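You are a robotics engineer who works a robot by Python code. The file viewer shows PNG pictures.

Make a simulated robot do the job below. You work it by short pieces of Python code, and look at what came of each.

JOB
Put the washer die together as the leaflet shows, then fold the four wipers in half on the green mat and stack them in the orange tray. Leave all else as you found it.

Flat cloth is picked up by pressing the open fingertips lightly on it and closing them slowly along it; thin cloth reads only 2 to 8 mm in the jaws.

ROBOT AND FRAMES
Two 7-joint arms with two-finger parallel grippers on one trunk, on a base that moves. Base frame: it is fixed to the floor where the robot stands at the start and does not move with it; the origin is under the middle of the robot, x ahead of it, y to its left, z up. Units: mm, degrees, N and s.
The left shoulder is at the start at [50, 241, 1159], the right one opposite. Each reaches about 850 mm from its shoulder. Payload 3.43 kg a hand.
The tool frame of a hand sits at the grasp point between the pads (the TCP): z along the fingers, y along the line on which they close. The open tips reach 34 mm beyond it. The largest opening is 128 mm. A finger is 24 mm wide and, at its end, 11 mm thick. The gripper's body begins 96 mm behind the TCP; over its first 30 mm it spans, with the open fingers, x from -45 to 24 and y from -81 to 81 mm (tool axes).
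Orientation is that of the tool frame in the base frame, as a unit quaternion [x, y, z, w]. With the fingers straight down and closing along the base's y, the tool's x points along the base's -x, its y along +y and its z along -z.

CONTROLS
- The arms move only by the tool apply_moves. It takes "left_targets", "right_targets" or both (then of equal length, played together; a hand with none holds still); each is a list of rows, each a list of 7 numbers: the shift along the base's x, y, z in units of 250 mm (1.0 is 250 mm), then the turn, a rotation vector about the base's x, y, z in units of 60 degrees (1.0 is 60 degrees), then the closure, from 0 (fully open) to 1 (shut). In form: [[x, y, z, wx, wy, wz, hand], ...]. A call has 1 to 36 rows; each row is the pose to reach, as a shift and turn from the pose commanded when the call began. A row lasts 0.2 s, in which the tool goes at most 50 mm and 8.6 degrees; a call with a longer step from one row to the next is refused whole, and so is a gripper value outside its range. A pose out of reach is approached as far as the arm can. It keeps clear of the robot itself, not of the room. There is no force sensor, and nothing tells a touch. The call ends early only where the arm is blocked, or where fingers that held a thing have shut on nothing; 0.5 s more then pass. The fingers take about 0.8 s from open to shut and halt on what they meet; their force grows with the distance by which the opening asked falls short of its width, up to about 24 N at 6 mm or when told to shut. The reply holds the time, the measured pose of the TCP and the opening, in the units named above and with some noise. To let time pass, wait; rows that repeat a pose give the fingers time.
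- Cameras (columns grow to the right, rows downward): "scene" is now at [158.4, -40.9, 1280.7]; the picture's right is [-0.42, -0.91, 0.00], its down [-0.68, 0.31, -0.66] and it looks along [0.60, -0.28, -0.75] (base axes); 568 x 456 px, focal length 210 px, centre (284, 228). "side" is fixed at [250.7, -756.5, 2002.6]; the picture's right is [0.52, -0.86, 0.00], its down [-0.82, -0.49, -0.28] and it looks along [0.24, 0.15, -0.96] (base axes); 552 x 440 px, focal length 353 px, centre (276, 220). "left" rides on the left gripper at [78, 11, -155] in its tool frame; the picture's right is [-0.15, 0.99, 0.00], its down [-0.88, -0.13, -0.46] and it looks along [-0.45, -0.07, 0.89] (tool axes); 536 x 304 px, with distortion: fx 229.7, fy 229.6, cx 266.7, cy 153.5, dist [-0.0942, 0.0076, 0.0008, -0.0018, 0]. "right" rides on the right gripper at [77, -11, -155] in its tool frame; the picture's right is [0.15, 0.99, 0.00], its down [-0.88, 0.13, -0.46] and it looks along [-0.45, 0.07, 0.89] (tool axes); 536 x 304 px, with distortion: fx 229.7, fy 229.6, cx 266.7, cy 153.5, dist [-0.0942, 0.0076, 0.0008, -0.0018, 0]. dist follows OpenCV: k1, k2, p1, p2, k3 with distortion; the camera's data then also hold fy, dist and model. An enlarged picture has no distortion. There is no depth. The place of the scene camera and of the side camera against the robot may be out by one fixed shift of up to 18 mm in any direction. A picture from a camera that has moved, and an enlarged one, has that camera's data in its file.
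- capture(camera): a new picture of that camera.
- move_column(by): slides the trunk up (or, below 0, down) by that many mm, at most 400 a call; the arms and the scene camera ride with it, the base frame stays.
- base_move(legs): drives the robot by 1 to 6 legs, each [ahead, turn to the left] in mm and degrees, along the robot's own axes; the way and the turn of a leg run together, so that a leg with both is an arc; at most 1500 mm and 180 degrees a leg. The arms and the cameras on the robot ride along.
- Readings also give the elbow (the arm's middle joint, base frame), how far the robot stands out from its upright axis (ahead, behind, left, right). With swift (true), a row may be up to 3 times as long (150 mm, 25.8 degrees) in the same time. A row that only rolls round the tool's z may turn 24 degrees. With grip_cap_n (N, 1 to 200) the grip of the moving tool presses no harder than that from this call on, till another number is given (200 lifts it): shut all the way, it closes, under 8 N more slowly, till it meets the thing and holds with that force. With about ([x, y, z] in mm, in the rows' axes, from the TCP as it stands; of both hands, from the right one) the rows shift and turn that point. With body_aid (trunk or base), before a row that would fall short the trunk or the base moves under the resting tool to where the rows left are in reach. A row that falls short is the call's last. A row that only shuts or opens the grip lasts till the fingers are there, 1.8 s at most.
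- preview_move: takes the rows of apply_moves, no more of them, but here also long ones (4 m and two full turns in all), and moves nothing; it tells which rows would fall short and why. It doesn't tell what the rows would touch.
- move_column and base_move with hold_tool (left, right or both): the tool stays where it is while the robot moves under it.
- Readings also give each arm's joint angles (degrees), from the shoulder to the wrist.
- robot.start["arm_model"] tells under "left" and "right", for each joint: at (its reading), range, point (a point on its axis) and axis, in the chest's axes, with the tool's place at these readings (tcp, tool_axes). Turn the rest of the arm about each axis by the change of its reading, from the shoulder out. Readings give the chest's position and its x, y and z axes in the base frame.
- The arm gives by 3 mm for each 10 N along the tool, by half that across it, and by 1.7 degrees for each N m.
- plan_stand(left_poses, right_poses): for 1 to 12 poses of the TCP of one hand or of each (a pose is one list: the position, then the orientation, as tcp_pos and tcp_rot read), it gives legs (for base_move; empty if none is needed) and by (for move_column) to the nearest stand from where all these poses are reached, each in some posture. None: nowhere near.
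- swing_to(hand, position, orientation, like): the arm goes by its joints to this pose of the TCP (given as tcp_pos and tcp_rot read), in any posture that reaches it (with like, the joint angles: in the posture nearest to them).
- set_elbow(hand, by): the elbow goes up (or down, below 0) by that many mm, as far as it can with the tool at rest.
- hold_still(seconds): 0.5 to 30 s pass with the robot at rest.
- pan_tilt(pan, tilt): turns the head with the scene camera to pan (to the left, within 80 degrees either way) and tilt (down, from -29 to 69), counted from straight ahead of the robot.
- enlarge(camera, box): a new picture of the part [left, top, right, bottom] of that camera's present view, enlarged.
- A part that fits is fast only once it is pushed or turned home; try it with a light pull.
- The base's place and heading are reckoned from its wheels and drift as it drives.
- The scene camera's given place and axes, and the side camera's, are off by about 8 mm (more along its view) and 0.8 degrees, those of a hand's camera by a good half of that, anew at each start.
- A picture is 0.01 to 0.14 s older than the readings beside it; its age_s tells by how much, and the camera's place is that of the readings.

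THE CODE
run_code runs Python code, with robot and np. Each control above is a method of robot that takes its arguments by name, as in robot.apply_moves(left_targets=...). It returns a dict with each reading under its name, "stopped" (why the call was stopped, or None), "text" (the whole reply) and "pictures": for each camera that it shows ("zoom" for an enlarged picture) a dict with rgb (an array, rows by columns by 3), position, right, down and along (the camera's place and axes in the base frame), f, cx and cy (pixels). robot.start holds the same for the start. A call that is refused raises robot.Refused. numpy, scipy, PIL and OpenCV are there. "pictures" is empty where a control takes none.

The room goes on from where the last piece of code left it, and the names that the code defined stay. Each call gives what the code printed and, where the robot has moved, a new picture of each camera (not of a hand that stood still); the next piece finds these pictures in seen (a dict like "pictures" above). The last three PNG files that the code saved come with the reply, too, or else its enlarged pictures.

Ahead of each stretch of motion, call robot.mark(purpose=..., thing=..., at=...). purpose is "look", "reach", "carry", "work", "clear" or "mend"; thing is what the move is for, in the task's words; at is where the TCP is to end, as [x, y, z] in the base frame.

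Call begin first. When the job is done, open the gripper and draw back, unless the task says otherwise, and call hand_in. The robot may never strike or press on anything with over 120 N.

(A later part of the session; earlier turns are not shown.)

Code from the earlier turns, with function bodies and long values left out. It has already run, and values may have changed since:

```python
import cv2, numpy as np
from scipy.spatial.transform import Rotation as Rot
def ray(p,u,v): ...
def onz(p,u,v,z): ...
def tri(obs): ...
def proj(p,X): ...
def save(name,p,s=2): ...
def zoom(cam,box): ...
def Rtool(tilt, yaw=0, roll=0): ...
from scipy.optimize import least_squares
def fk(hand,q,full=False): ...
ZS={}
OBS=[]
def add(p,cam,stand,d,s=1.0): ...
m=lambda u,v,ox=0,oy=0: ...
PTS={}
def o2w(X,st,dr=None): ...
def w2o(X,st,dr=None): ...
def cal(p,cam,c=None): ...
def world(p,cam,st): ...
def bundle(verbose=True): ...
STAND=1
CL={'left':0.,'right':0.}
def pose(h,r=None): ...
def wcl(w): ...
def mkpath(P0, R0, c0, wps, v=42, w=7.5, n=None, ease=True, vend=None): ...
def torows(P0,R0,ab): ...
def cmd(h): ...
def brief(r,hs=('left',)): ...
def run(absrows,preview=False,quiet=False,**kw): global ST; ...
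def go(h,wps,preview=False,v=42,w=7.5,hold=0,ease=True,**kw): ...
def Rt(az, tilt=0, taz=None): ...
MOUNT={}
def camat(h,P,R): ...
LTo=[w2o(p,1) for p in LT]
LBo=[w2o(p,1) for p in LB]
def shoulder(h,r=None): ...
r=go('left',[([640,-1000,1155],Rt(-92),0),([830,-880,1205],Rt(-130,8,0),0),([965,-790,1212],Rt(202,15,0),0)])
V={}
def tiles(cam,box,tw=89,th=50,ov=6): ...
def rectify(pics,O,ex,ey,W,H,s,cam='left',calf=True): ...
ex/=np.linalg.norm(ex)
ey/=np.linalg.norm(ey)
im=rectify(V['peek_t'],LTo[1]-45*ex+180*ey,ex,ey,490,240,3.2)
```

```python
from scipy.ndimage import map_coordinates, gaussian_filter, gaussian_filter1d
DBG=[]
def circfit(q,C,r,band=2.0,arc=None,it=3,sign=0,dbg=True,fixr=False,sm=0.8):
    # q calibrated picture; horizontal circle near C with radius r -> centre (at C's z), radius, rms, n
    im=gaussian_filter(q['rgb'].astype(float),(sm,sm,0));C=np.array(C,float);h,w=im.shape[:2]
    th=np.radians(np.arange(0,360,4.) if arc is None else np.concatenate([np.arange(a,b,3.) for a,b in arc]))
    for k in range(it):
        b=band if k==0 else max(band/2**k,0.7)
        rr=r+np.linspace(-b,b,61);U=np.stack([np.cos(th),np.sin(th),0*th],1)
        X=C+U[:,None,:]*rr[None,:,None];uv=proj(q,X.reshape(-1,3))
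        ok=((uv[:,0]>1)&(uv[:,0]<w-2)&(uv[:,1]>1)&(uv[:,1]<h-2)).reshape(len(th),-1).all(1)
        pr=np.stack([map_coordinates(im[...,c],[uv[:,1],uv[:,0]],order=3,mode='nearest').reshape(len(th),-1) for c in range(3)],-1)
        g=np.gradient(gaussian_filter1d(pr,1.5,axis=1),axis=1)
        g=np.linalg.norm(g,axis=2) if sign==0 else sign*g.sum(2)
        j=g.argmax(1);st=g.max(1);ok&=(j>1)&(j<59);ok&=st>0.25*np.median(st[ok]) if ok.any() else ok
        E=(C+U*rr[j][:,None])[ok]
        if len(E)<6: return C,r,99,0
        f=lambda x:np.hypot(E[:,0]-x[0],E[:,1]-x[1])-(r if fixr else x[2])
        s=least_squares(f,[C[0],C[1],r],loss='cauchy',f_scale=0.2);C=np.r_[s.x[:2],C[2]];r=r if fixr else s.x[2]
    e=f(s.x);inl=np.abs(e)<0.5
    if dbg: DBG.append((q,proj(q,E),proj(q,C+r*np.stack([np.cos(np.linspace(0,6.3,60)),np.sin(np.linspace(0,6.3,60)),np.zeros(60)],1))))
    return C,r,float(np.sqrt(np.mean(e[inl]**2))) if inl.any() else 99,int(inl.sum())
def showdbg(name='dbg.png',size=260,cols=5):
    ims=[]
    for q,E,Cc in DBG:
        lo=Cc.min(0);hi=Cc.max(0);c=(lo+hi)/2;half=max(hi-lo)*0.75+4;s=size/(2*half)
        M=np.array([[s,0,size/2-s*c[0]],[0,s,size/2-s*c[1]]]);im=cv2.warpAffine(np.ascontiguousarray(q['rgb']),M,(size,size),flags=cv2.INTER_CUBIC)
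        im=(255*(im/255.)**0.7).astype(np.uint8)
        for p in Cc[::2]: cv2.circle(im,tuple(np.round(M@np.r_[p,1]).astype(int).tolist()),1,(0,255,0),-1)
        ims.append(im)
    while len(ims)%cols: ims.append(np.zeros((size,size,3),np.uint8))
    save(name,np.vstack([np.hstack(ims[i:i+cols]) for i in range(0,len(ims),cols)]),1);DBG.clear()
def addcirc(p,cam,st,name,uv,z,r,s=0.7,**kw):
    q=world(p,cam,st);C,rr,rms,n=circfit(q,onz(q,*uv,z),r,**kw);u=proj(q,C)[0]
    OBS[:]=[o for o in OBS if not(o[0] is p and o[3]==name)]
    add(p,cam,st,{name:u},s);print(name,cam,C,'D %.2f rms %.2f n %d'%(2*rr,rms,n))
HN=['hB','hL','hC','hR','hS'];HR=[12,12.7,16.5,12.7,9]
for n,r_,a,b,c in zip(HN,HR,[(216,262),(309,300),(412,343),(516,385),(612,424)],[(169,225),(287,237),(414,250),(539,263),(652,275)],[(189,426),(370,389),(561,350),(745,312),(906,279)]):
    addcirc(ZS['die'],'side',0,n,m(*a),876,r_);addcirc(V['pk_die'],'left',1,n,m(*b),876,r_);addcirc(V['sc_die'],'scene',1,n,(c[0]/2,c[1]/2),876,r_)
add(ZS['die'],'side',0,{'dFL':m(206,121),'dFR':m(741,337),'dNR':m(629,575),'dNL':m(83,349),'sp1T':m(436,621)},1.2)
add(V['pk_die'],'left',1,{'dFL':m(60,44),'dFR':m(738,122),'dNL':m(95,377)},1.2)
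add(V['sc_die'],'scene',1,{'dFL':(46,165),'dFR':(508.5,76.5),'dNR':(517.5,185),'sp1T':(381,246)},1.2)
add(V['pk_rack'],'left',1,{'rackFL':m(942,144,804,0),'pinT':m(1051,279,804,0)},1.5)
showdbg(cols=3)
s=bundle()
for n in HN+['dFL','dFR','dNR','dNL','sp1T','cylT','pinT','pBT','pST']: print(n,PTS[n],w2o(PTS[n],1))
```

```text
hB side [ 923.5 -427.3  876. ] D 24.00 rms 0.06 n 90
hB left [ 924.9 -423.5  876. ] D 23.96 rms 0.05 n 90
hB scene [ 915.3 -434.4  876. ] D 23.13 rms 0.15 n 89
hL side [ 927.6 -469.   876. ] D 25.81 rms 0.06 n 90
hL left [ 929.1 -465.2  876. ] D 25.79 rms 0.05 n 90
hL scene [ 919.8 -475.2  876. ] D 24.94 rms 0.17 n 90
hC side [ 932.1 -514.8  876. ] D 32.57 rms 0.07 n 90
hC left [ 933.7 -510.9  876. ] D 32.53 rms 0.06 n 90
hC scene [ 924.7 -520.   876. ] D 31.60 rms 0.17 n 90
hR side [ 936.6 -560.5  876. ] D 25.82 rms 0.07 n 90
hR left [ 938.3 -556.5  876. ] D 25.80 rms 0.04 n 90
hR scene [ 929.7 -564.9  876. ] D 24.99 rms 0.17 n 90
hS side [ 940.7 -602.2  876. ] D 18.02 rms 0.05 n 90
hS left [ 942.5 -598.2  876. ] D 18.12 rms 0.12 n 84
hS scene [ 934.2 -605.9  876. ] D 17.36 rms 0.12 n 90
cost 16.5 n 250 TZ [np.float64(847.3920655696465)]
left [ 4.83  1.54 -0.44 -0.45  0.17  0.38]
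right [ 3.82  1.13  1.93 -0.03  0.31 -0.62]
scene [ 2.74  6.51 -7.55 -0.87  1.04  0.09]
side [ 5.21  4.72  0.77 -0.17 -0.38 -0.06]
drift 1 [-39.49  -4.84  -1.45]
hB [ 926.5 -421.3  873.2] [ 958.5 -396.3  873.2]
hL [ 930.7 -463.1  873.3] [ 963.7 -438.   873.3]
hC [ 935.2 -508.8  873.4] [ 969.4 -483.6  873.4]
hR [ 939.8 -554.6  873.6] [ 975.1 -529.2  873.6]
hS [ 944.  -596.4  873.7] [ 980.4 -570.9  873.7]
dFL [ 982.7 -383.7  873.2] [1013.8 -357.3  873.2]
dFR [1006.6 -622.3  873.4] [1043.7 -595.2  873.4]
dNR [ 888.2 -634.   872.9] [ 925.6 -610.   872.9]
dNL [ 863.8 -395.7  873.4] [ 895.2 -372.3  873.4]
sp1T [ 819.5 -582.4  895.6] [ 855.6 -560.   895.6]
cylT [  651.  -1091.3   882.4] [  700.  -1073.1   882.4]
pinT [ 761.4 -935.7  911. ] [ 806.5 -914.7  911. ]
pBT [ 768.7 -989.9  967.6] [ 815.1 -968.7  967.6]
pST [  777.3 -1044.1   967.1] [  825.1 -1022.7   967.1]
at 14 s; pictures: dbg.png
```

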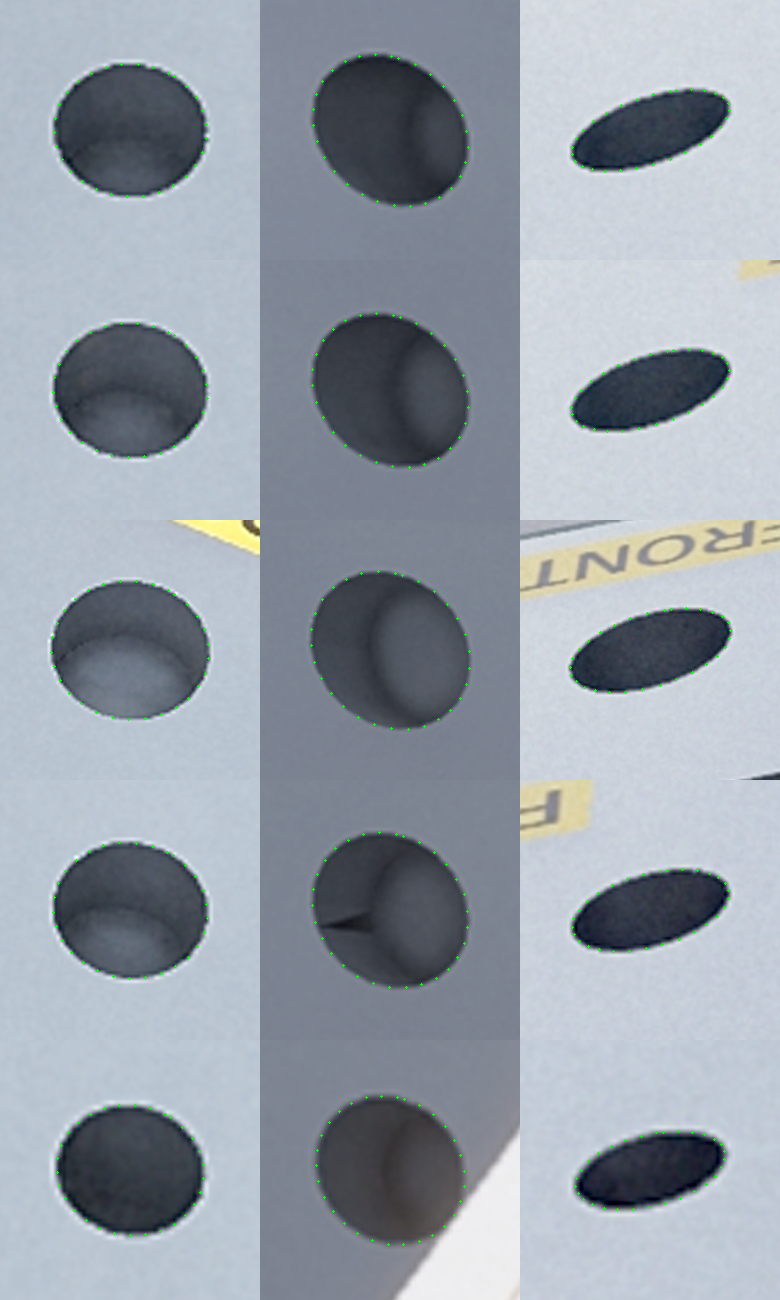

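```python
OBS[:]=[o for o in OBS if not(o[3] in('redS','redC','redB','blkS','blkB','cylT') and any(o[0] is ZS[k] for k in('plates','sc2','L1')))]
for n,r_,a,b,c in [('redS',9.5,(440,776),(175,69),(404.5,136)),('redC',5.5,(298,929),(188,193),(357.5,86)),('redB',12.5,(152,1087),(205,351),(303,27)),('blkS',9.5,(586,903),(307,61),(346,192)),('blkB',12.5,(298,1223),(373,339),(243.5,101)),('cylT',5.5,(787,962),(416,10),(315.5,254))]:
    z=PTS[n][2]
    addcirc(ZS['plates'],'side',0,n,m(*a,0,660),z,r_,s=1.);addcirc(ZS['sc2'],'scene',1,n,b,z,r_,s=1.);addcirc(ZS['L1'],'left',1,n,c,z,r_,s=1.)
q=world(ZS['plates'],'side',0);print('cyl OD',circfit(q,PTS['cylT'],15.3))
q=world(ZS['sc1'],'scene',1);print('cyl OD',circfit(q,PTS['cylT'],15.3))
q=world(ZS['rings'],'side',0)
for n,uv,ri,ro in [('b1T',(1164,752),9,14.5),('b2T',(1093,1041),12,17.5),('sp2T',(1393,1255),6.5,11.7)]:
    C=onz(q,*m(*uv,828,660),PTS[n][2]);print(n,circfit(q,C,ri),circfit(q,C,ro))
    addcirc(ZS['rings'],'side',0,n,m(*uv,828,660),PTS[n][2],ri,dbg=False)
showdbg(cols=6,size=220)
s=bundle()
for n in sorted(PTS): print(n,PTS[n],w2o(PTS[n],1))
```

```text
redS side [ 650.4 -942.5  876.3] D 19.43 rms 0.08 n 90
redS scene [ 650.  -942.2  876.3] D 19.51 rms 0.07 n 90
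redS left [ 650.1 -943.   876.3] D 19.26 rms 0.09 n 90
redC side [ 565.5 -921.9  875.2] D 11.21 rms 0.10 n 90
redC scene [ 565.4 -921.7  875.2] D 11.18 rms 0.07 n 90
redC left [ 565.5 -921.8  875.2] D 10.79 rms 0.09 n 90
redB side [ 480.  -901.2  874.6] D 25.59 rms 0.12 n 86
redB scene [ 479.9 -900.8  874.6] D 25.63 rms 0.10 n 90
redB left [ 480.  -900.9  874.6] D 25.43 rms 0.09 n 90
blkS side [  632.8 -1014.2   879.2] D 19.51 rms 0.19 n 88
blkS scene [  632.  -1013.7   879.2] D 19.33 rms 0.16 n 86
blkS left [  632.  -1014.8   879.2] D 18.87 rms 0.12 n 90
blkB side [ 462.3 -973.4  876.2] D 26.16 rms 0.18 n 70
blkB scene [ 462.6 -973.2  876.2] D 25.53 rms 0.12 n 89
blkB left [ 462.8 -972.9  876.2] D 25.31 rms 0.15 n 90
cylT side [  651.  -1091.2   882.4] D 10.77 rms 0.05 n 90
cylT scene [  651.1 -1091.4   882.4] D 10.51 rms 0.05 n 90
cylT left [  651.  -1091.6   882.4] D 9.72 rms 0.06 n 90
cyl OD (array([  650.9, -1091.2,   882.4]), np.float64(15.958698588328915), 0.11080580516593685, 71)
cyl OD (array([  651. , -1091.3,   882.4]), np.float64(16.058830080723226), 0.14160904880301148, 84)
b1T (array([ 528.7, -512.4,  870.6]), np.float64(9.446452800725307), 0.053144395680146575, 90) (array([ 528.7, -512.4,  870.6]), np.float64(15.011501771059539), 0.06610527973911452, 90)
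b1T side [ 528.7 -512.4  870.6] D 18.89 rms 0.05 n 90
b2T (array([ 421.6, -548.4,  867.3]), np.float64(12.49005176639917), 0.045057411461977996, 90) (array([ 421.6, -548.4,  867.3]), np.float64(18.04672702538398), 0.05565435488084444, 90)
b2T side [ 421.6 -548.4  867.3] D 24.98 rms 0.05 n 90
sp2T (array([ 405.6, -686.5,  900. ]), np.float64(7.058826324702966), 0.11968744154160021, 90) (array([ 405.5, -686.4,  900. ]), np.float64(12.205337710830404), 0.19862526976149097, 72)
sp2T side [ 405.6 -686.5  900. ] D 14.12 rms 0.12 n 90
cost 17.4 n 256 TZ [np.float64(847.4580238390397)]
left [ 4.97  1.08 -0.59 -0.49  0.16  0.38]
right [ 2.86  0.93  1.8  -0.04  0.35 -0.64]
scene [ 2.86  6.41 -7.69 -0.88  1.03  0.1 ]
side [ 4.64  3.79  0.58 -0.19 -0.35 -0.08]
drift 1 [-38.94  -5.01  -1.41]
b1T [ 529.3 -511.9  870.1] [ 563.3 -497.   870.1]
b2T [ 422.1 -548.2  867.6] [ 457.  -535.9  867.6]
blkB [ 462.8 -972.9  877.2] [ 508.1 -959.5  877.2]
blkS [  633.9 -1014.4   878. ] [ 680.2 -996.8  878. ]
c_b1 [ 445.8 -107.8  848.9] [469.9 -95.1 848.9]
c_b2 [ 461.4 -354.4  849. ] [ 491.5 -341.2  849. ]
c_b3 [ 709.6 -339.4  849. ] [ 739.3 -320.2  849. ]
c_b4 [696.  -93.  849.1] [719.7 -74.2 849.1]
c_y1 [408.7 181.9 849.1] [425.7 193.5 849.1]
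c_y2 [440.9 -64.6 848.8] [464.  -52.1 848.8]
c_y3 [688.8 -34.7 849. ] [711.  -16.1 849. ]
c_y4 [656.5 211.9 849.1] [672.7 229.7 849.1]
cylT [  651.7 -1091.1   882.5] [  699.9 -1073.1   882.5]
dFL [ 983.3 -383.1  873.1] [1014.  -357.1  873.1]
dFR [1007.3 -621.8  873.3] [1043.8 -595.2  873.3]
dNL [ 864.3 -395.1  873.3] [ 895.3 -372.1  873.3]
dNR [ 888.9 -633.6  872.8] [ 925.8 -609.9  872.8]
hB [ 927.  -420.7  873.1] [ 958.7 -396.1  873.1]
hC [ 935.8 -508.3  873.3] [ 969.6 -483.5  873.3]
hL [ 931.2 -462.5  873.2] [ 963.9 -437.8  873.2]
hR [ 940.4 -554.1  873.5] [ 975.3 -529.1  873.5]
hS [ 944.6 -595.9  873.6] [ 980.5 -570.8  873.6]
pBT [ 769.6 -989.7  967.5] [ 815.3 -968.8  967.5]
pST [  778.2 -1043.9   967. ] [  825.2 -1022.8   967. ]
pinT [ 762.2 -935.4  910.9] [ 806.5 -914.7  910.9]
rackFL [ 786.3 -901.8  880.1] [ 829.8 -880.5  880.1]
rackNR [  753.9 -1078.6   879.5] [  801.8 -1058.1   879.5]
redB [ 480.5 -900.8  874.7] [ 524.1 -887.   874.7]
redC [ 566.1 -921.6  875.2] [ 610.1 -905.7  875.2]
redS [ 651.4 -942.5  875.6] [ 695.9 -924.5  875.6]
shank [ 548.3 -993.3  910.8] [ 594.1 -977.8  910.8]
sp1T [ 820.1 -581.9  895.5] [ 855.7 -559.9  895.5]
sp2T [ 406.3 -686.   898.6] [ 444.6 -674.1  898.6]
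tNR [  422.6 -1155.9   847.1] [  472.4 -1143.4   847.1]
t_FL [961.4 391.4 847.5] [973.  416.6 847.5]
t_NL [275.5 322.  847.4] [289.1 330.4 847.4]
at 14 s; pictures: dbg.png
```

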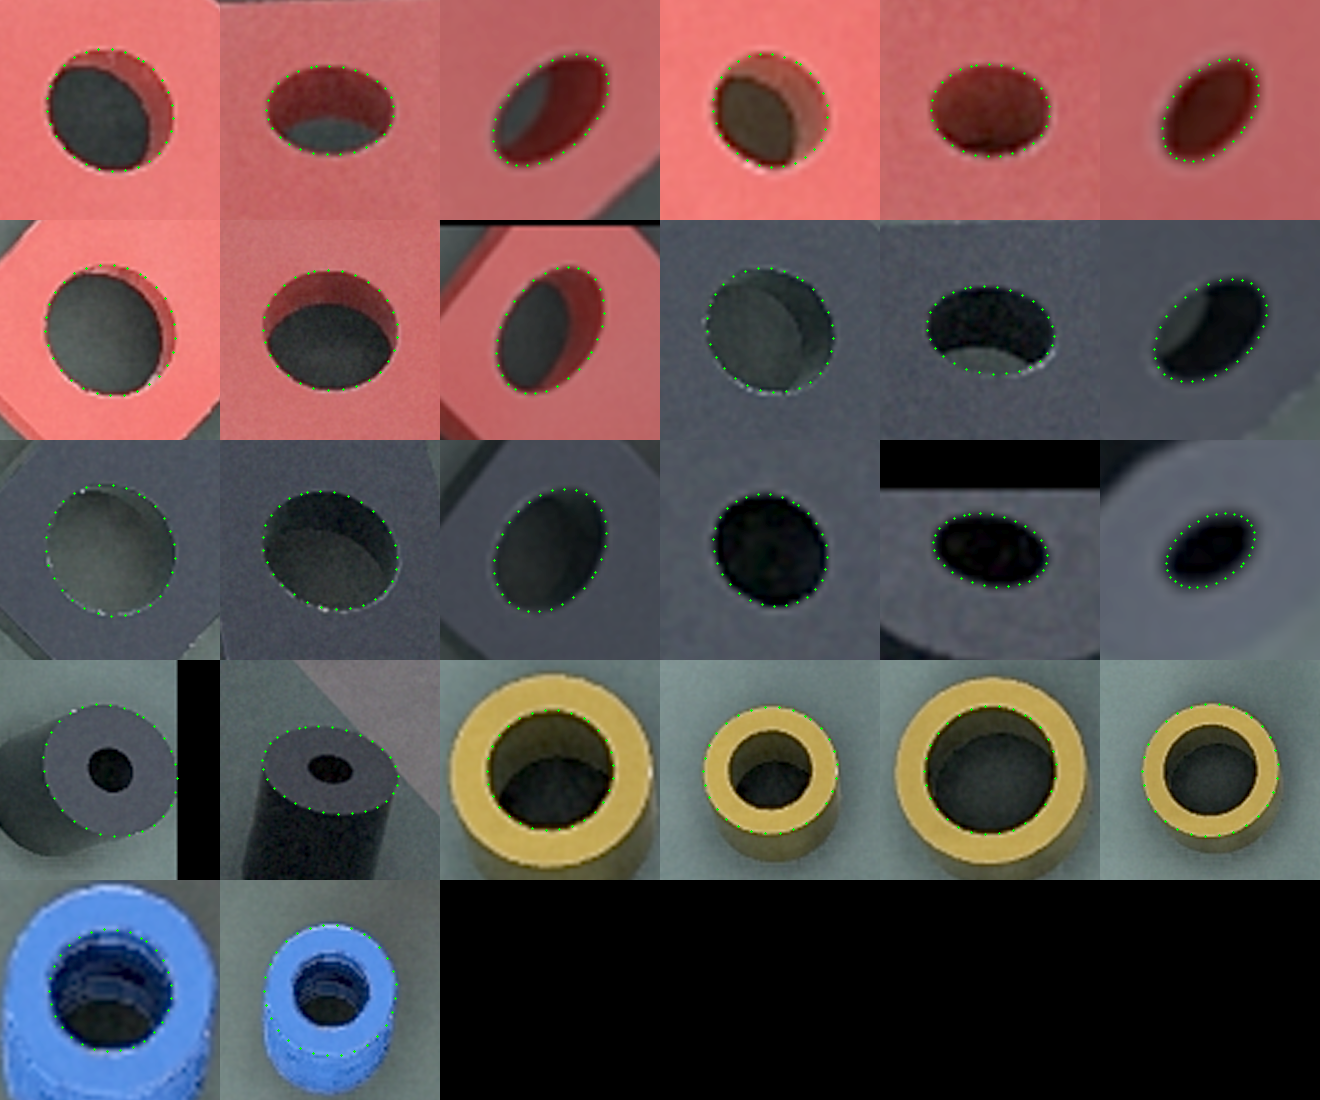

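```python
def sil(q,C,r,zs,band=2.5,dbg=True):
    # silhouette of an upright cylinder: per height, lateral offset and radius
    im=gaussian_filter(q['rgb'].astype(float),(0.8,0.8,0));out=[];E=[]
    for z in zs:
        c=np.r_[C[:2],z];v=c-q['position'];v[2]=0;D=np.linalg.norm(v);v/=D;l=np.array([-v[1],v[0],0]);e=[]
        for sg in(-1,1):
            rr=sg*(r+np.linspace(-band,band,81));g=0
            for dz in np.linspace(-1.5,1.5,7):
                uv=proj(q,c+[0,0,dz]+l*rr[:,None]);g=g+np.stack([map_coordinates(im[...,k],[uv[:,1],uv[:,0]],order=3,mode='nearest') for k in range(3)],-1)
            g=np.linalg.norm(np.gradient(g,axis=0),axis=1);e.append(rr[g.argmax()]);E.append(proj(q,c+l*e[-1])[0])
        a=np.arctan(np.array(e)/D);out.append([z,D*np.tan(a.mean()),2*D*np.sin((a[1]-a[0])/2)])
    if dbg: DBG.append((q,np.array(E),np.repeat(np.array(E),2,0)))
    return np.array(out),l
with np.printoptions(precision=2):
    for pn,cam,st in [('sc1','scene',1),('rack','side',0),('L1','left',1)]:
        q=world(ZS[pn],cam,st)
        for n,r_,zs in [('pBT',11.2,[895,915,935,950]),('pST',8.2,[895,915,935,950]),('pinT',8,[897,902,906]),('cylT',16,[856,865,875])]:
            try:
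                o,l=sil(q,PTS[n],r_,zs);print(pn,n,o[:,1],o[:,2])
            except Exception as e: print(e)
DBG.clear()
q=world(V['pk_die'],'left',1)
for n,r_ in zip(HN[:4],HR):
    im=q['rgb'].astype(float).sum(2);best=[]
    for z in np.arange(848,866,0.5):
        c=np.r_[PTS[n][:2],z];v=c-q['position'];a0=np.arctan2(v[1],v[0]);th=a0+np.linspace(-0.7,0.7,15)
        uv=proj(q,c+(r_)*np.stack([np.cos(th),np.sin(th),0*th],1));best.append((map_coordinates(im,[uv[:,1],uv[:,0]],order=1).mean(),z))
    print(n,'bottom z',min(best)[1])
V['sc_hand']=zoom('scene',[150,0,260,95])
V['fingL']=zoom('left',[110,115,230,200]);V['fingR']=zoom('left',[310,95,430,180])
save('a.png',V['sc_hand'],2);save('b.png',np.hstack([V['fingL']['rgb'],V['fingR']['rgb']]),1.6);save('c.png',ZS['sc1']['rgb'][40:300,80:380],4)
```

```text
sc1 pBT [-0.19  0.06  0.06  0.25] [22.9  24.39 23.64 24.02]
sc1 pST [-0.53  1.59  0.16  0.  ] [17.46 17.96 17.96 18.02]
sc1 pinT [ 0.   -0.19  0.12] [17.5  17.37 14.75]
sc1 cylT [-0.19 -0.28 -0.06] [31.61 31.3  31.36]
rack pBT [ 0.12 -0.09 -0.22  0.16] [24.02 23.46 22.96 23.83]
rack pST [ 0.31 -0.06 -0.06 -0.41] [17.15 17.9  17.9  15.96]
rack pinT [-0.03 -0.03  0.03] [12.81 15.94 16.94]
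rack cylT [-0.84  2.25 -0.47] [32.42 32.48 30.42]
L1 pBT [-0.94  0.06 -0.72 -0.47] [21.89 23.77 23.96 24.21]
L1 pST [-0.28 -0.19 -0.34 -0.41] [17.46 17.4  17.21 17.08]
L1 pinT [0.   0.16 0.12] [17.25 15.81 16.87]
L1 cylT [-0.19 -0.19 -0.06] [30.97 30.85 32.22]
hB bottom z 853.0
hL bottom z 854.0
hC bottom z 853.0
hR bottom z 854.0
at 14 s; pictures: a.png, b.png, c.png
```

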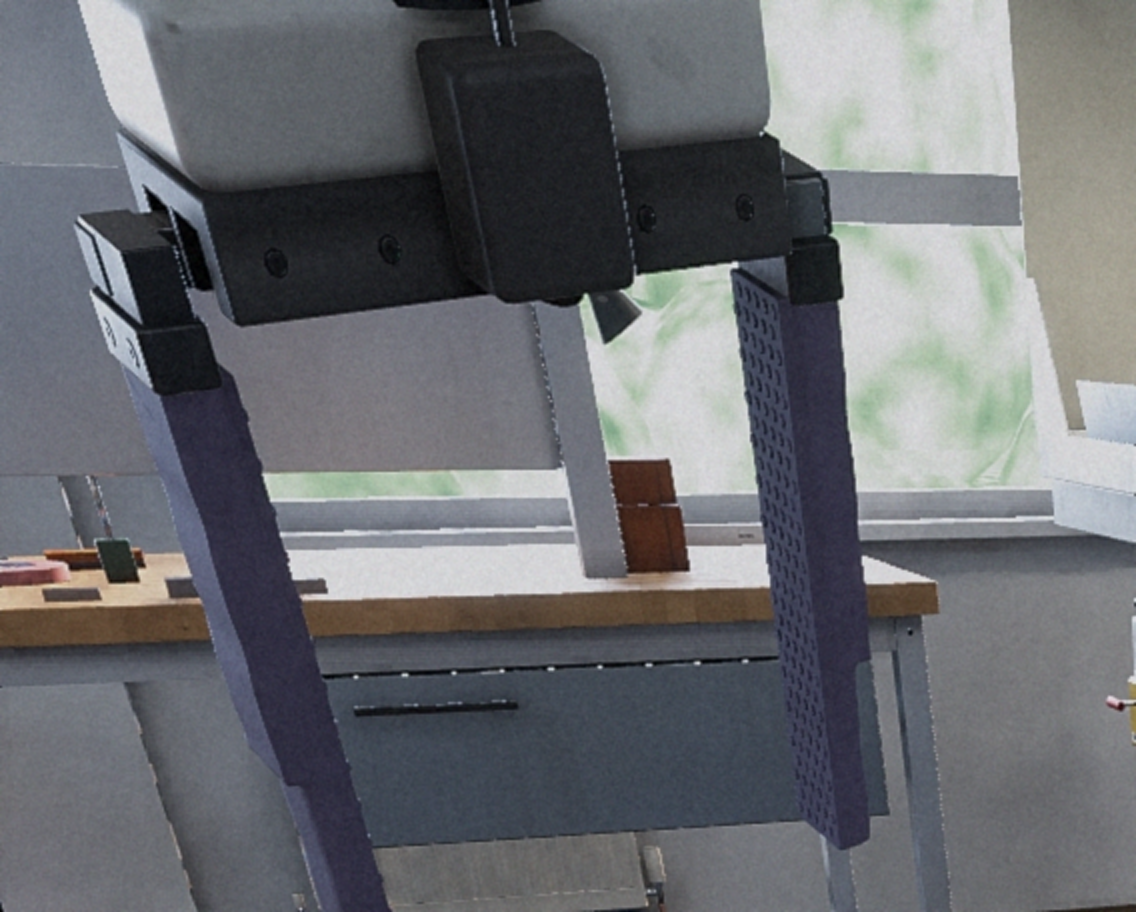

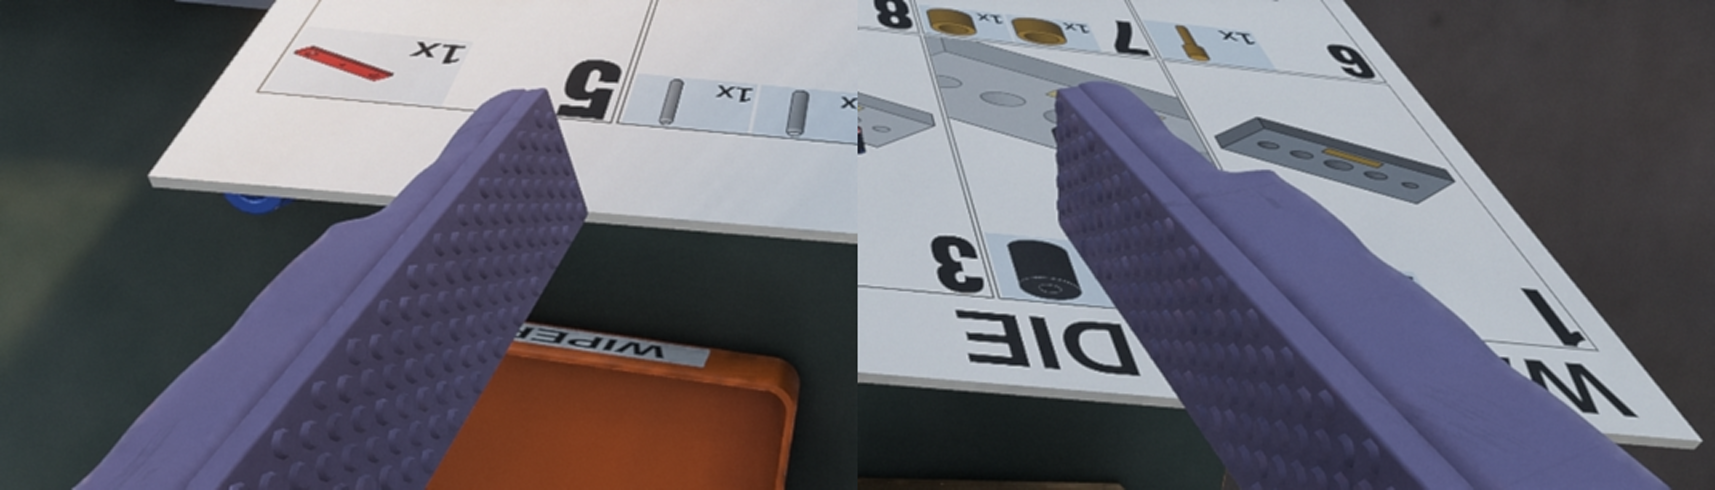

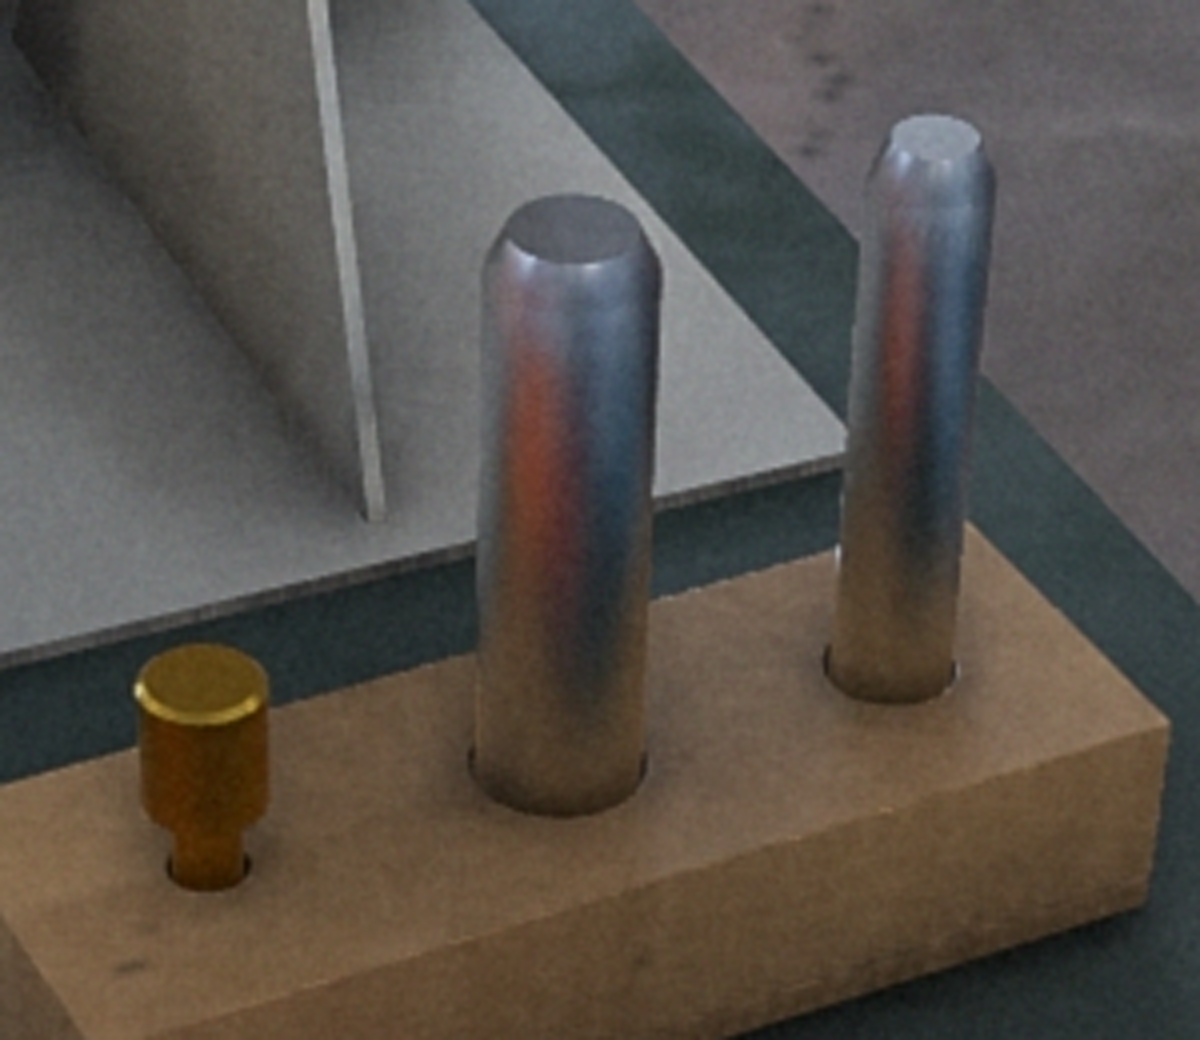

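```python
def toolcam(p,h,r=None):
    # picture with its camera expressed in the tool frame (mount as calibrated)
    q=dict(p)
    for k in('position','right','down','along'): q[k]=MOUNT[h][k]
    return cal(q,h)
print({k:v for k,v in MOUNT['left'].items()})
P,R=pose('left');p=V['peek'];M=R.as_matrix().T
with np.printoptions(precision=4): print(M@(np.array(p['position'])-P),M@p['right'],M@p['along'],MOUNT['left']['right'],MOUNT['left']['along'])
for k,uvs in [('fingL',[(545,89),(587,214)]),('fingR',[(1057-858,90),(1060-858,220)])]:
    q=toolcam(V[k],'left')
    for u,v in uvs: print(k,onz(q,u/1.6,v/1.6,34))
    print(proj(q,[[12,-64,34],[-12,-64,34],[12,64,34],[-12,64,34]])*1.6)
NAZ=np.degrees(np.arctan2(*(w2o(PTS['hB'],1)-w2o(PTS['hS'],1))[1::-1]))-90;print('die normal azimuth',NAZ)
Rg=Rt(NAZ-90)
c=w2o(PTS['cylT'],1);hC=w2o(PTS['hC'],1)
path=[([840,-860,1205],Rt(-130,6,0),0.1),([730,-1010,1110],Rt(-98),0.4),([c[0],c[1]+10,985],Rg,wcl(56))]
go('left',path,preview=True)
go('left',path+[([c[0],c[1],904],Rg,None),([c[0],c[1],1000],Rg,None)],preview=True,v=49,w=8.4)
t=robot.preview_move(left_targets=torows(*cmd('left'),[(np.array(p,float),R,0) for p,R in [([840,-860,1205],Rt(-130,6,0)),([730,-1010,1110],Rt(-98)),([700,-1070,950],Rg),([720,-800,1000],Rg),([hC[0]-40,hC[1],980],Rg),([hC[0],hC[1],935],Rg),([hC[0],hC[1],900],Rg),([hC[0],hC[1],1010],Rg)]]));print(t['text'])
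```

```text
{'position': array([  77.8,   11.3, -155.2]), 'right': array([-0.1,  1. ,  0. ]), 'down': array([-0.9, -0.1, -0.5]), 'along': array([-0.5, -0.1,  0.9])}
[  77.5037   11.6749 -155.1212] [-0.1458  0.9893 -0.0013] [-0.4523 -0.0656  0.8895] [-0.1462  0.9892  0.0016] [-0.4515 -0.0681  0.8897]
fingL [ 12.4 -63.9  34. ]
fingL [-10.5 -63.9  34. ]
[[ 545.1   91.6]
 [ 588.8  221.9]
 [1345.4  -26.4]
 [1348.1  115.7]]
fingR [12.5 64.  34. ]
fingR [-9.7 64.1 34. ]
[[-590.4  209.2]
 [-547.3  337.8]
 [ 198.8   92.9]
 [ 201.4  233. ]]
die normal azimuth 7.130794840127052
14 rows: every row is in reach
16 rows: every row is in reach
every row is in reach
at 14 s; pictures: scene, side
```

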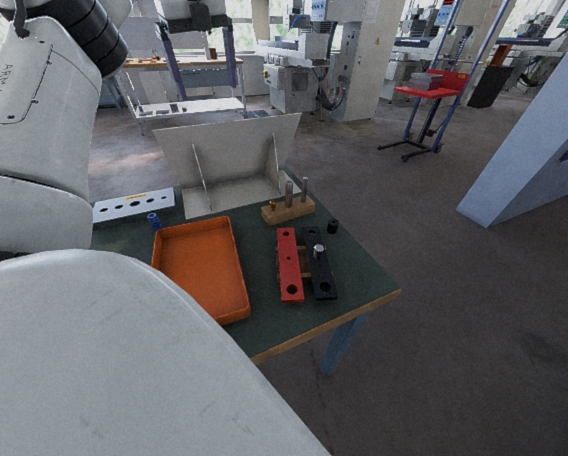

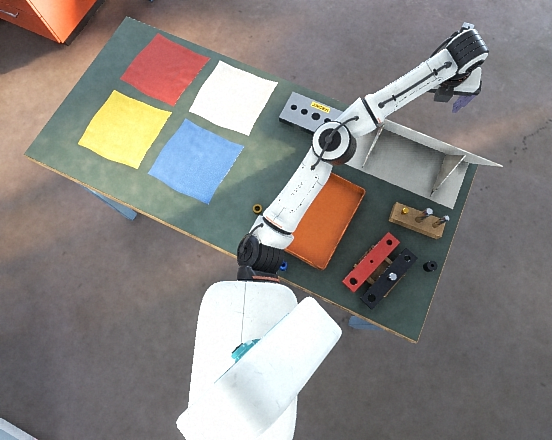

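```python
robot.mark(purpose='reach',thing='die button',at=[float(c[0]),float(c[1]),904.])
path=[([840,-860,1205],Rt(-130,6,0),0.1),([730,-1010,1110],Rt(-98),0.35),([c[0],c[1]+3,965],Rg,wcl(52))]
r=go('left',path)
caps=[robot.capture(camera='left') for i in range(4)]
with np.printoptions(precision=4):
    for k in caps: 
        p=k['pictures']['left'];print(p['position'],p['right'],p['along'],k.get('left_tcp_pos'),k.get('left_tcp_rot'),k.get('time_s'))
```

```text
left [699.8, -1070.1, 964.9] [0.661, 0.75, 0.0, 0.0] w 51.0 q [107.6, 34.9, -115.0, 65.9, 109.2, -82.9, 4.3] elb [666.0, -773.0, 1231.0]
base [165.0, -703.2, -60.2] chest [164.2, -707.2, 1159.6] stopped None t 17.8
["left joints allow a turn about the tool's z of: [170.0, -170.0]"]
[ 701.3 -991.9 1120. ] [ 0.9998 -0.0212 -0.0002] [-0.0098 -0.457  -0.8894] None None None
[ 701.3 -991.9 1120. ] [ 0.9998 -0.0212 -0.0002] [-0.0098 -0.457  -0.8894] None None None
[ 701.3 -991.9 1120. ] [ 0.9998 -0.0212 -0.0002] [-0.0098 -0.457  -0.8894] None None None
[ 701.3 -991.9 1120. ] [ 0.9998 -0.0212 -0.0002] [-0.0098 -0.457  -0.8894] None None None
at 18 s; pictures: scene, left, side
```

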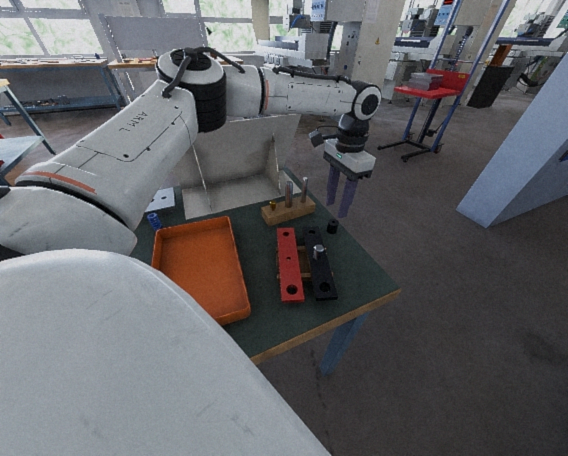

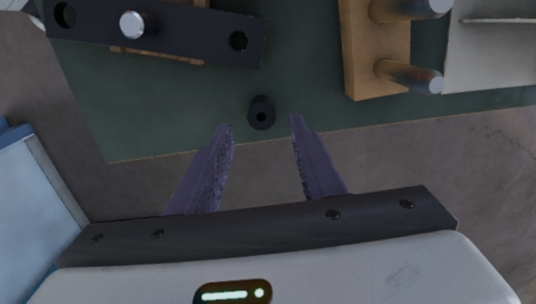

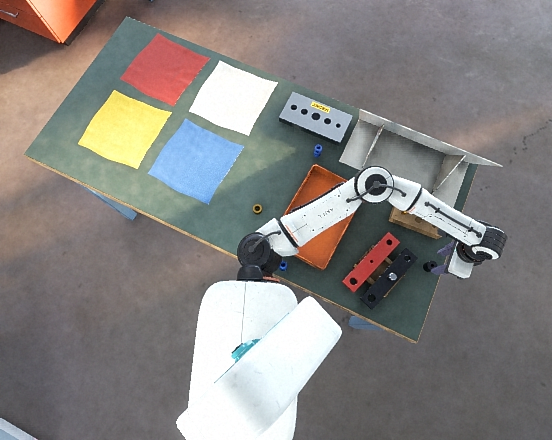

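```python
def zat(cam,X,st=None,k=6,world_=True):
    # enlargement centred on a point (world frame)
    st=STAND if st is None else st
    p=robot.capture(camera=cam)['pictures'][cam];q=world(p,cam,st);u,v=proj(q,X)[0];h,w=p['rgb'].shape[:2];bw,bh=w/k,h/k
    x=np.clip(u-bw/2,0,w-bw);y=np.clip(v-bh/2,0,h-bh)
    return zoom(cam,[x,y,x+bw,y+bh])
def obs(cam,name,r,k=5,s=0.7,st=None,X=None,**kw):
    st=STAND if st is None else st;X=PTS[name] if X is None else X
    p=zat(cam,X,st,k);q=world(p,cam,st);addcirc(p,cam,st,name,proj(q,X)[0],X[2],r,s=s,**kw);return p
p=obs('left','cylT',16);V['cyl1']=p
obs('left','blkS',9.7);obs('left','blkB',12.7,s=1.);obs('left','pST',6,band=1.5);obs('left','pBT',9,band=1.5,s=1.)
pz=zat('left',PTS['tNR'],k=5);save('a.png',np.hstack([pz['rgb'],V['cyl1']['rgb']]),1.5)
showdbg()
MS=[]
def notemount(h='left'):
    p=robot.capture(camera=h)['pictures'][h];P,R=pose(h);M=R.as_matrix().T
    MS.append(np.r_[M@(np.array(p['position'])-P),M@p['right'],M@p['down'],M@p['along']]);return p
notemount();print(MS[-1][:3])
s=bundle()
for n in HN+['cylT','pinT','pBT','pST','blkS','blkB']: print(n,PTS[n],w2o(PTS[n],1))
```

```text
cylT left [  651.5 -1090.8   882.5] D 31.97 rms 0.06 n 78
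blkS left [  633.5 -1014.1   878. ] D 19.88 rms 0.18 n 88
blkB left [ 462.4 -972.4  877.2] D 25.62 rms 0.19 n 90
pST left [  778.6 -1043.9   967. ] D 12.09 rms 0.05 n 68
pBT left [ 769.7 -989.3  967.5] D 18.02 rms 0.06 n 54
[  77.4   11.3 -155.1]
cost 17.8 n 266 TZ [np.float64(847.3697878989784)]
left [ 4.85  1.53 -0.53 -0.45  0.18  0.36]
right [ 2.63  1.05  1.85 -0.05  0.35 -0.66]
scene [ 2.98  6.25 -7.76 -0.89  1.03  0.08]
side [ 5.18  2.95  0.48 -0.22 -0.36 -0.1 ]
drift 1 [-38.51  -5.2   -1.4 ]
hB [ 927.1 -420.9  873.2] [ 958.4 -396.2  873.2]
hL [ 931.3 -462.7  873.3] [ 963.6 -437.9  873.3]
hC [ 936.  -508.5  873.4] [ 969.4 -483.6  873.4]
hR [ 940.6 -554.2  873.6] [ 975.1 -529.2  873.6]
hS [ 944.8 -596.   873.7] [ 980.3 -570.9  873.7]
cylT [  652. -1091.   883.] [  699.6 -1072.9   883. ]
pinT [ 762.6 -935.5  911. ] [ 806.5 -914.7  911. ]
pBT [ 769.9 -989.7  967.8] [ 815.1 -968.7  967.8]
pST [  778.9 -1044.2   967.2] [  825.4 -1023.    967.2]
blkS [  634.  -1014.4   878.7] [ 679.8 -996.8  878.7]
blkB [ 463.1 -973.   877.7] [ 507.9 -959.5  877.7]
at 18 s; pictures: a.png, dbg.png
```

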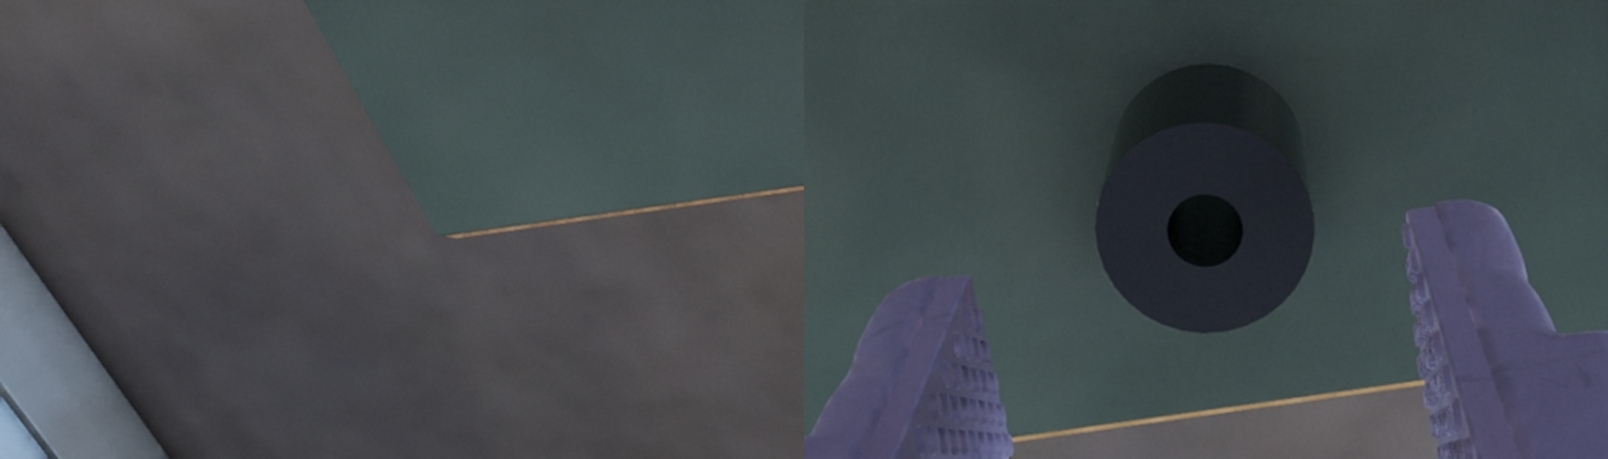

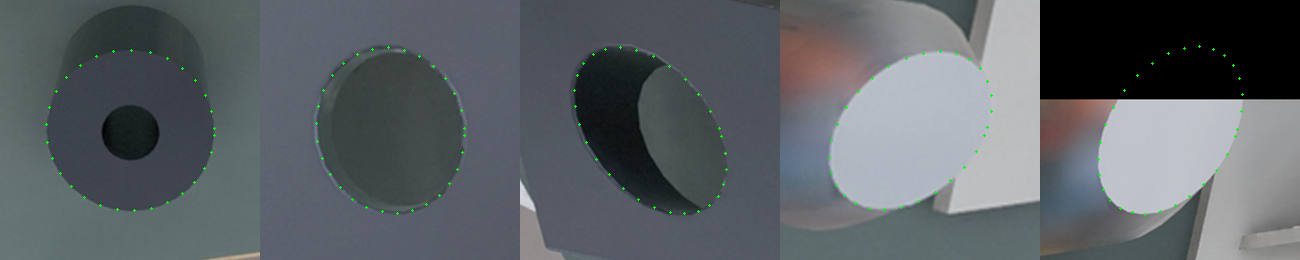

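```python
c=w2o(PTS['cylT'],1)
robot.mark(purpose='reach',thing='die button',at=[float(c[0]),float(c[1]),904.])
ab=mkpath(*cmd('left'),CL['left'],[([c[0],c[1],904.2],Rg,wcl(42))],v=30)
ab+=[(ab[-1][0],Rg,1.0)]
r=run({'left':ab})
def toolpose(p,h='left'):
    # noise-free tool pose from the hand camera's told pose
    A=np.array([p['right'],p['down'],p['along']],float).T;B=np.array([MOUNT[h][k] for k in('right','down','along')]).T
    R=Rot.from_matrix(A@np.linalg.inv(B));return np.array(p['position'])-R.apply(MOUNT[h]['position']),R
p=zat('left',PTS['cylT']-[0,0,12],k=3.5);V['cylg']=p;q=cal(p,'left')
print(toolpose(p)[0],(toolpose(p)[1]*Rg.inv()).as_rotvec(degrees=True)*10)
with np.printoptions(precision=2):
    print(circfit(q,c,16,arc=[(-60,-20),(20,180),(200,240)]),circfit(q,c,5.5,band=1.5),circfit(q,[c[0],c[1],847.4],16,arc=[(30,150)],fixr=True))
showdbg();save('a.png',p,2)
```

```text
left [699.5, -1073.2, 903.8] [0.661, 0.75, 0.001, -0.001] w 30.7 q [101.8, 34.0, -116.8, 65.3, 107.8, -76.4, 4.4] elb [666.0, -782.0, 1205.0]
base [165.0, -703.2, -60.2] chest [164.2, -707.0, 1159.3] stopped None t 19.8
["left joints allow a turn about the tool's z of: [170.0, -170.0]"]
[  699.9 -1073.7   903.9] [ 0.4 -0.5  0.7]
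(array([  699.63, -1072.63,   883.  ]), np.float64(15.930355545330437), 0.11110333525812484, 50) (array([  699.6 , -1072.65,   883.  ]), np.float64(5.464673020216051), 0.03596988561106611, 90) (array([  699.65, -1072.74,   847.4 ]), 16, 0.028997925992249193, 40)
at 20 s; pictures: scene, left, side, dbg.png, a.png
```

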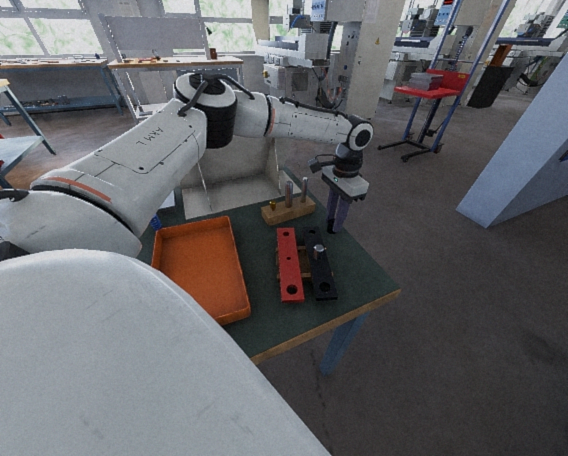

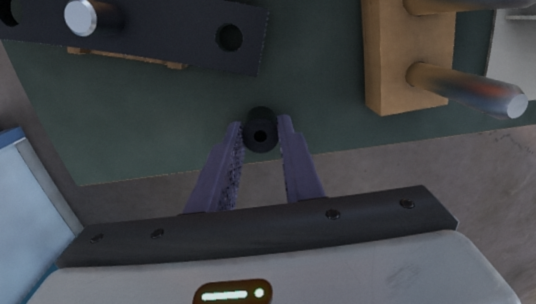

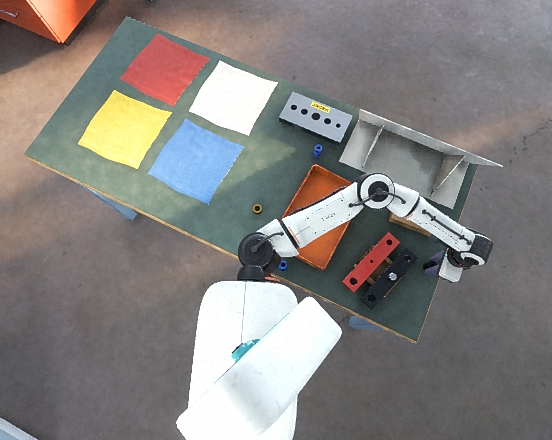

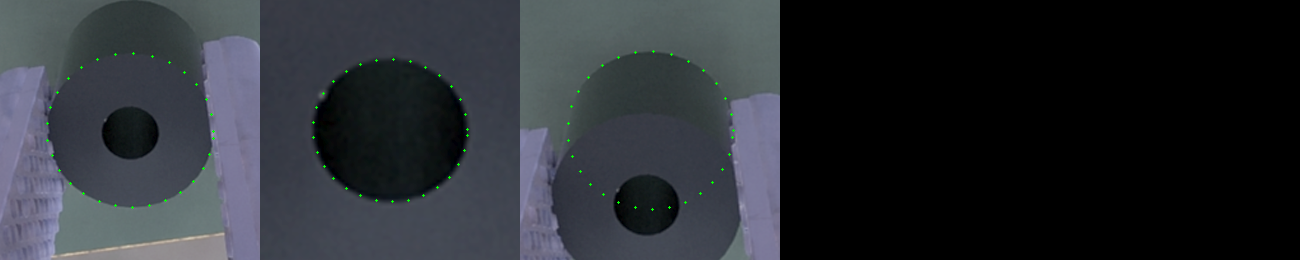

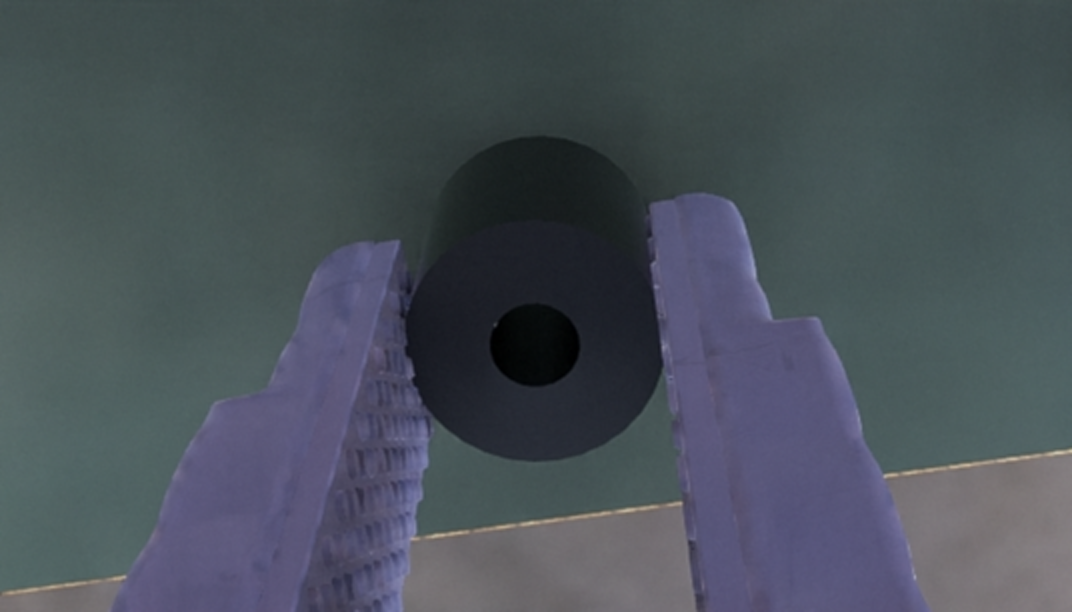

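```python
def tocam(q,X): return np.array([q['right'],q['down'],q['along']])@(np.array(X,float)-q['position'])
def fromcam(q,x): return q['position']+np.array([q['right'],q['down'],q['along']]).T@x
HELD={'top':tocam(q,[699.61,-1072.65,883.]),'bot':tocam(q,[699.63,-1072.7,847.4])}
hC=w2o(PTS['hC'],1)
tgt=hC+[0,0,7]+(cmd('left')[0]-[699.62,-1072.7,847.4])
robot.mark(purpose='carry',thing='die button',at=[float(hC[0]),float(hC[1]),910.])
r=go('left',[([700,-1065,975],Rg,1),([715,-850,1000],Rg,1),([780,-610,995],Rg,1),([900,-500,975],Rg,1),(tgt+[-6,0,16],Rg,1),(tgt,Rg,1)],hold=1)
```

```text
left [969.8, -483.8, 937.1] [0.661, 0.75, 0.0, -0.001] w 30.7 q [85.1, 93.4, -82.3, 37.8, 87.9, -92.0, -78.1] elb [669.0, -479.0, 1164.0]
base [165.0, -703.2, -60.2] chest [164.4, -707.0, 1161.4] stopped None t 24.6
["left joints allow a turn about the tool's z of: [90.0, -250.0]"]
at 25 s; pictures: scene, left, side
```

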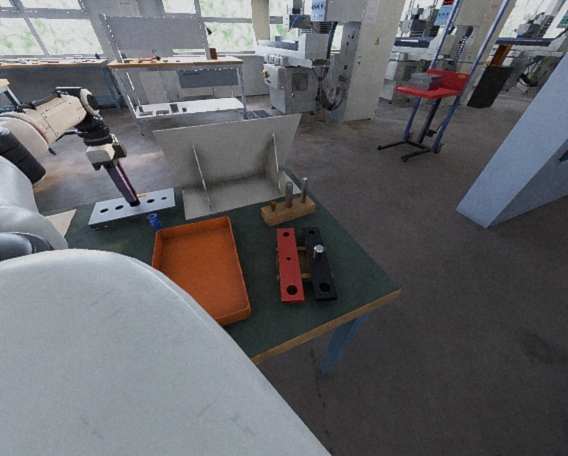

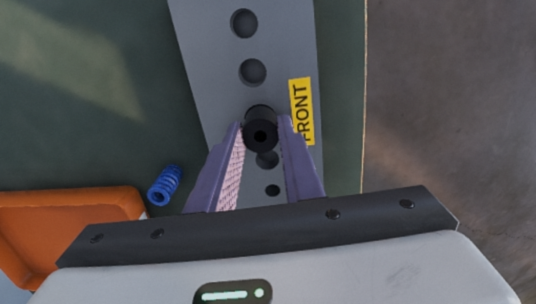

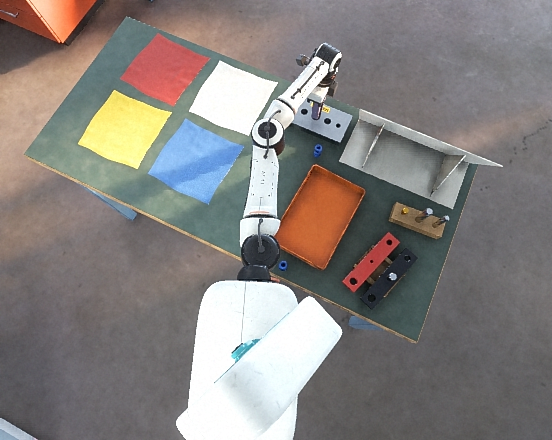

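```python
def zato(cam,Xo,k=6): return zat(cam,o2w(Xo,STAND),k=k)
with np.printoptions(precision=2):
    res={}
    for n,r_ in [('hB',12.1),('hL',13)]:
        X=w2o(PTS[n],1);p=zato('left',X,5);q=cal(p,'left');res[n]=circfit(q,np.r_[X[:2],873.4],r_);print(n,res[n],X)
        add(p,'left',1,{n:proj(q,res[n][0])[0]},0.7)
    print('spacing',np.linalg.norm(res['hB'][0]-res['hL'][0]))
    p=zato('left',hC+[0,0,20],3.5);q=cal(p,'left');top=fromcam(q,HELD['top']);bot=fromcam(q,HELD['bot'])
    print('pred',top,bot)
    print('top',circfit(q,top,5.5,band=1.5),'bot',circfit(q,bot,16,band=1.0,arc=[(30,150)],fixr=True))
    print('hole',circfit(q,hC,16.4,band=1.0,arc=[(20,175)]),hC)
    save('a.png',p,2)
    ps=zato('scene',hC+[0,0,15],6);save('b.png',ps,1.5)
showdbg()
```

```text
hB (array([ 958.13, -395.98,  873.4 ]), np.float64(12.184332543619055), 0.048530762691354284, 90) [ 958.38 -396.24  873.21]
hL (array([ 963.44, -437.83,  873.4 ]), np.float64(13.103461250197679), 0.05335146499143168, 90) [ 963.61 -437.93  873.33]
spacing 42.188247090688584
pred [ 969.91 -483.33  916.25] [ 969.89 -483.36  880.65]
top (array([ 969.9 , -483.38,  916.25]), np.float64(5.476181183849826), 0.018063780877131373, 90) bot (array([ 969.92, -483.37,  880.65]), 16, 0.03214329682473299, 37)
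hole (array([ 969.16, -483.71,  873.45]), np.float64(16.495848160885224), 0.0636116822252188, 52) [ 969.35 -483.59  873.45]
at 25 s; pictures: a.png, b.png, dbg.png
```

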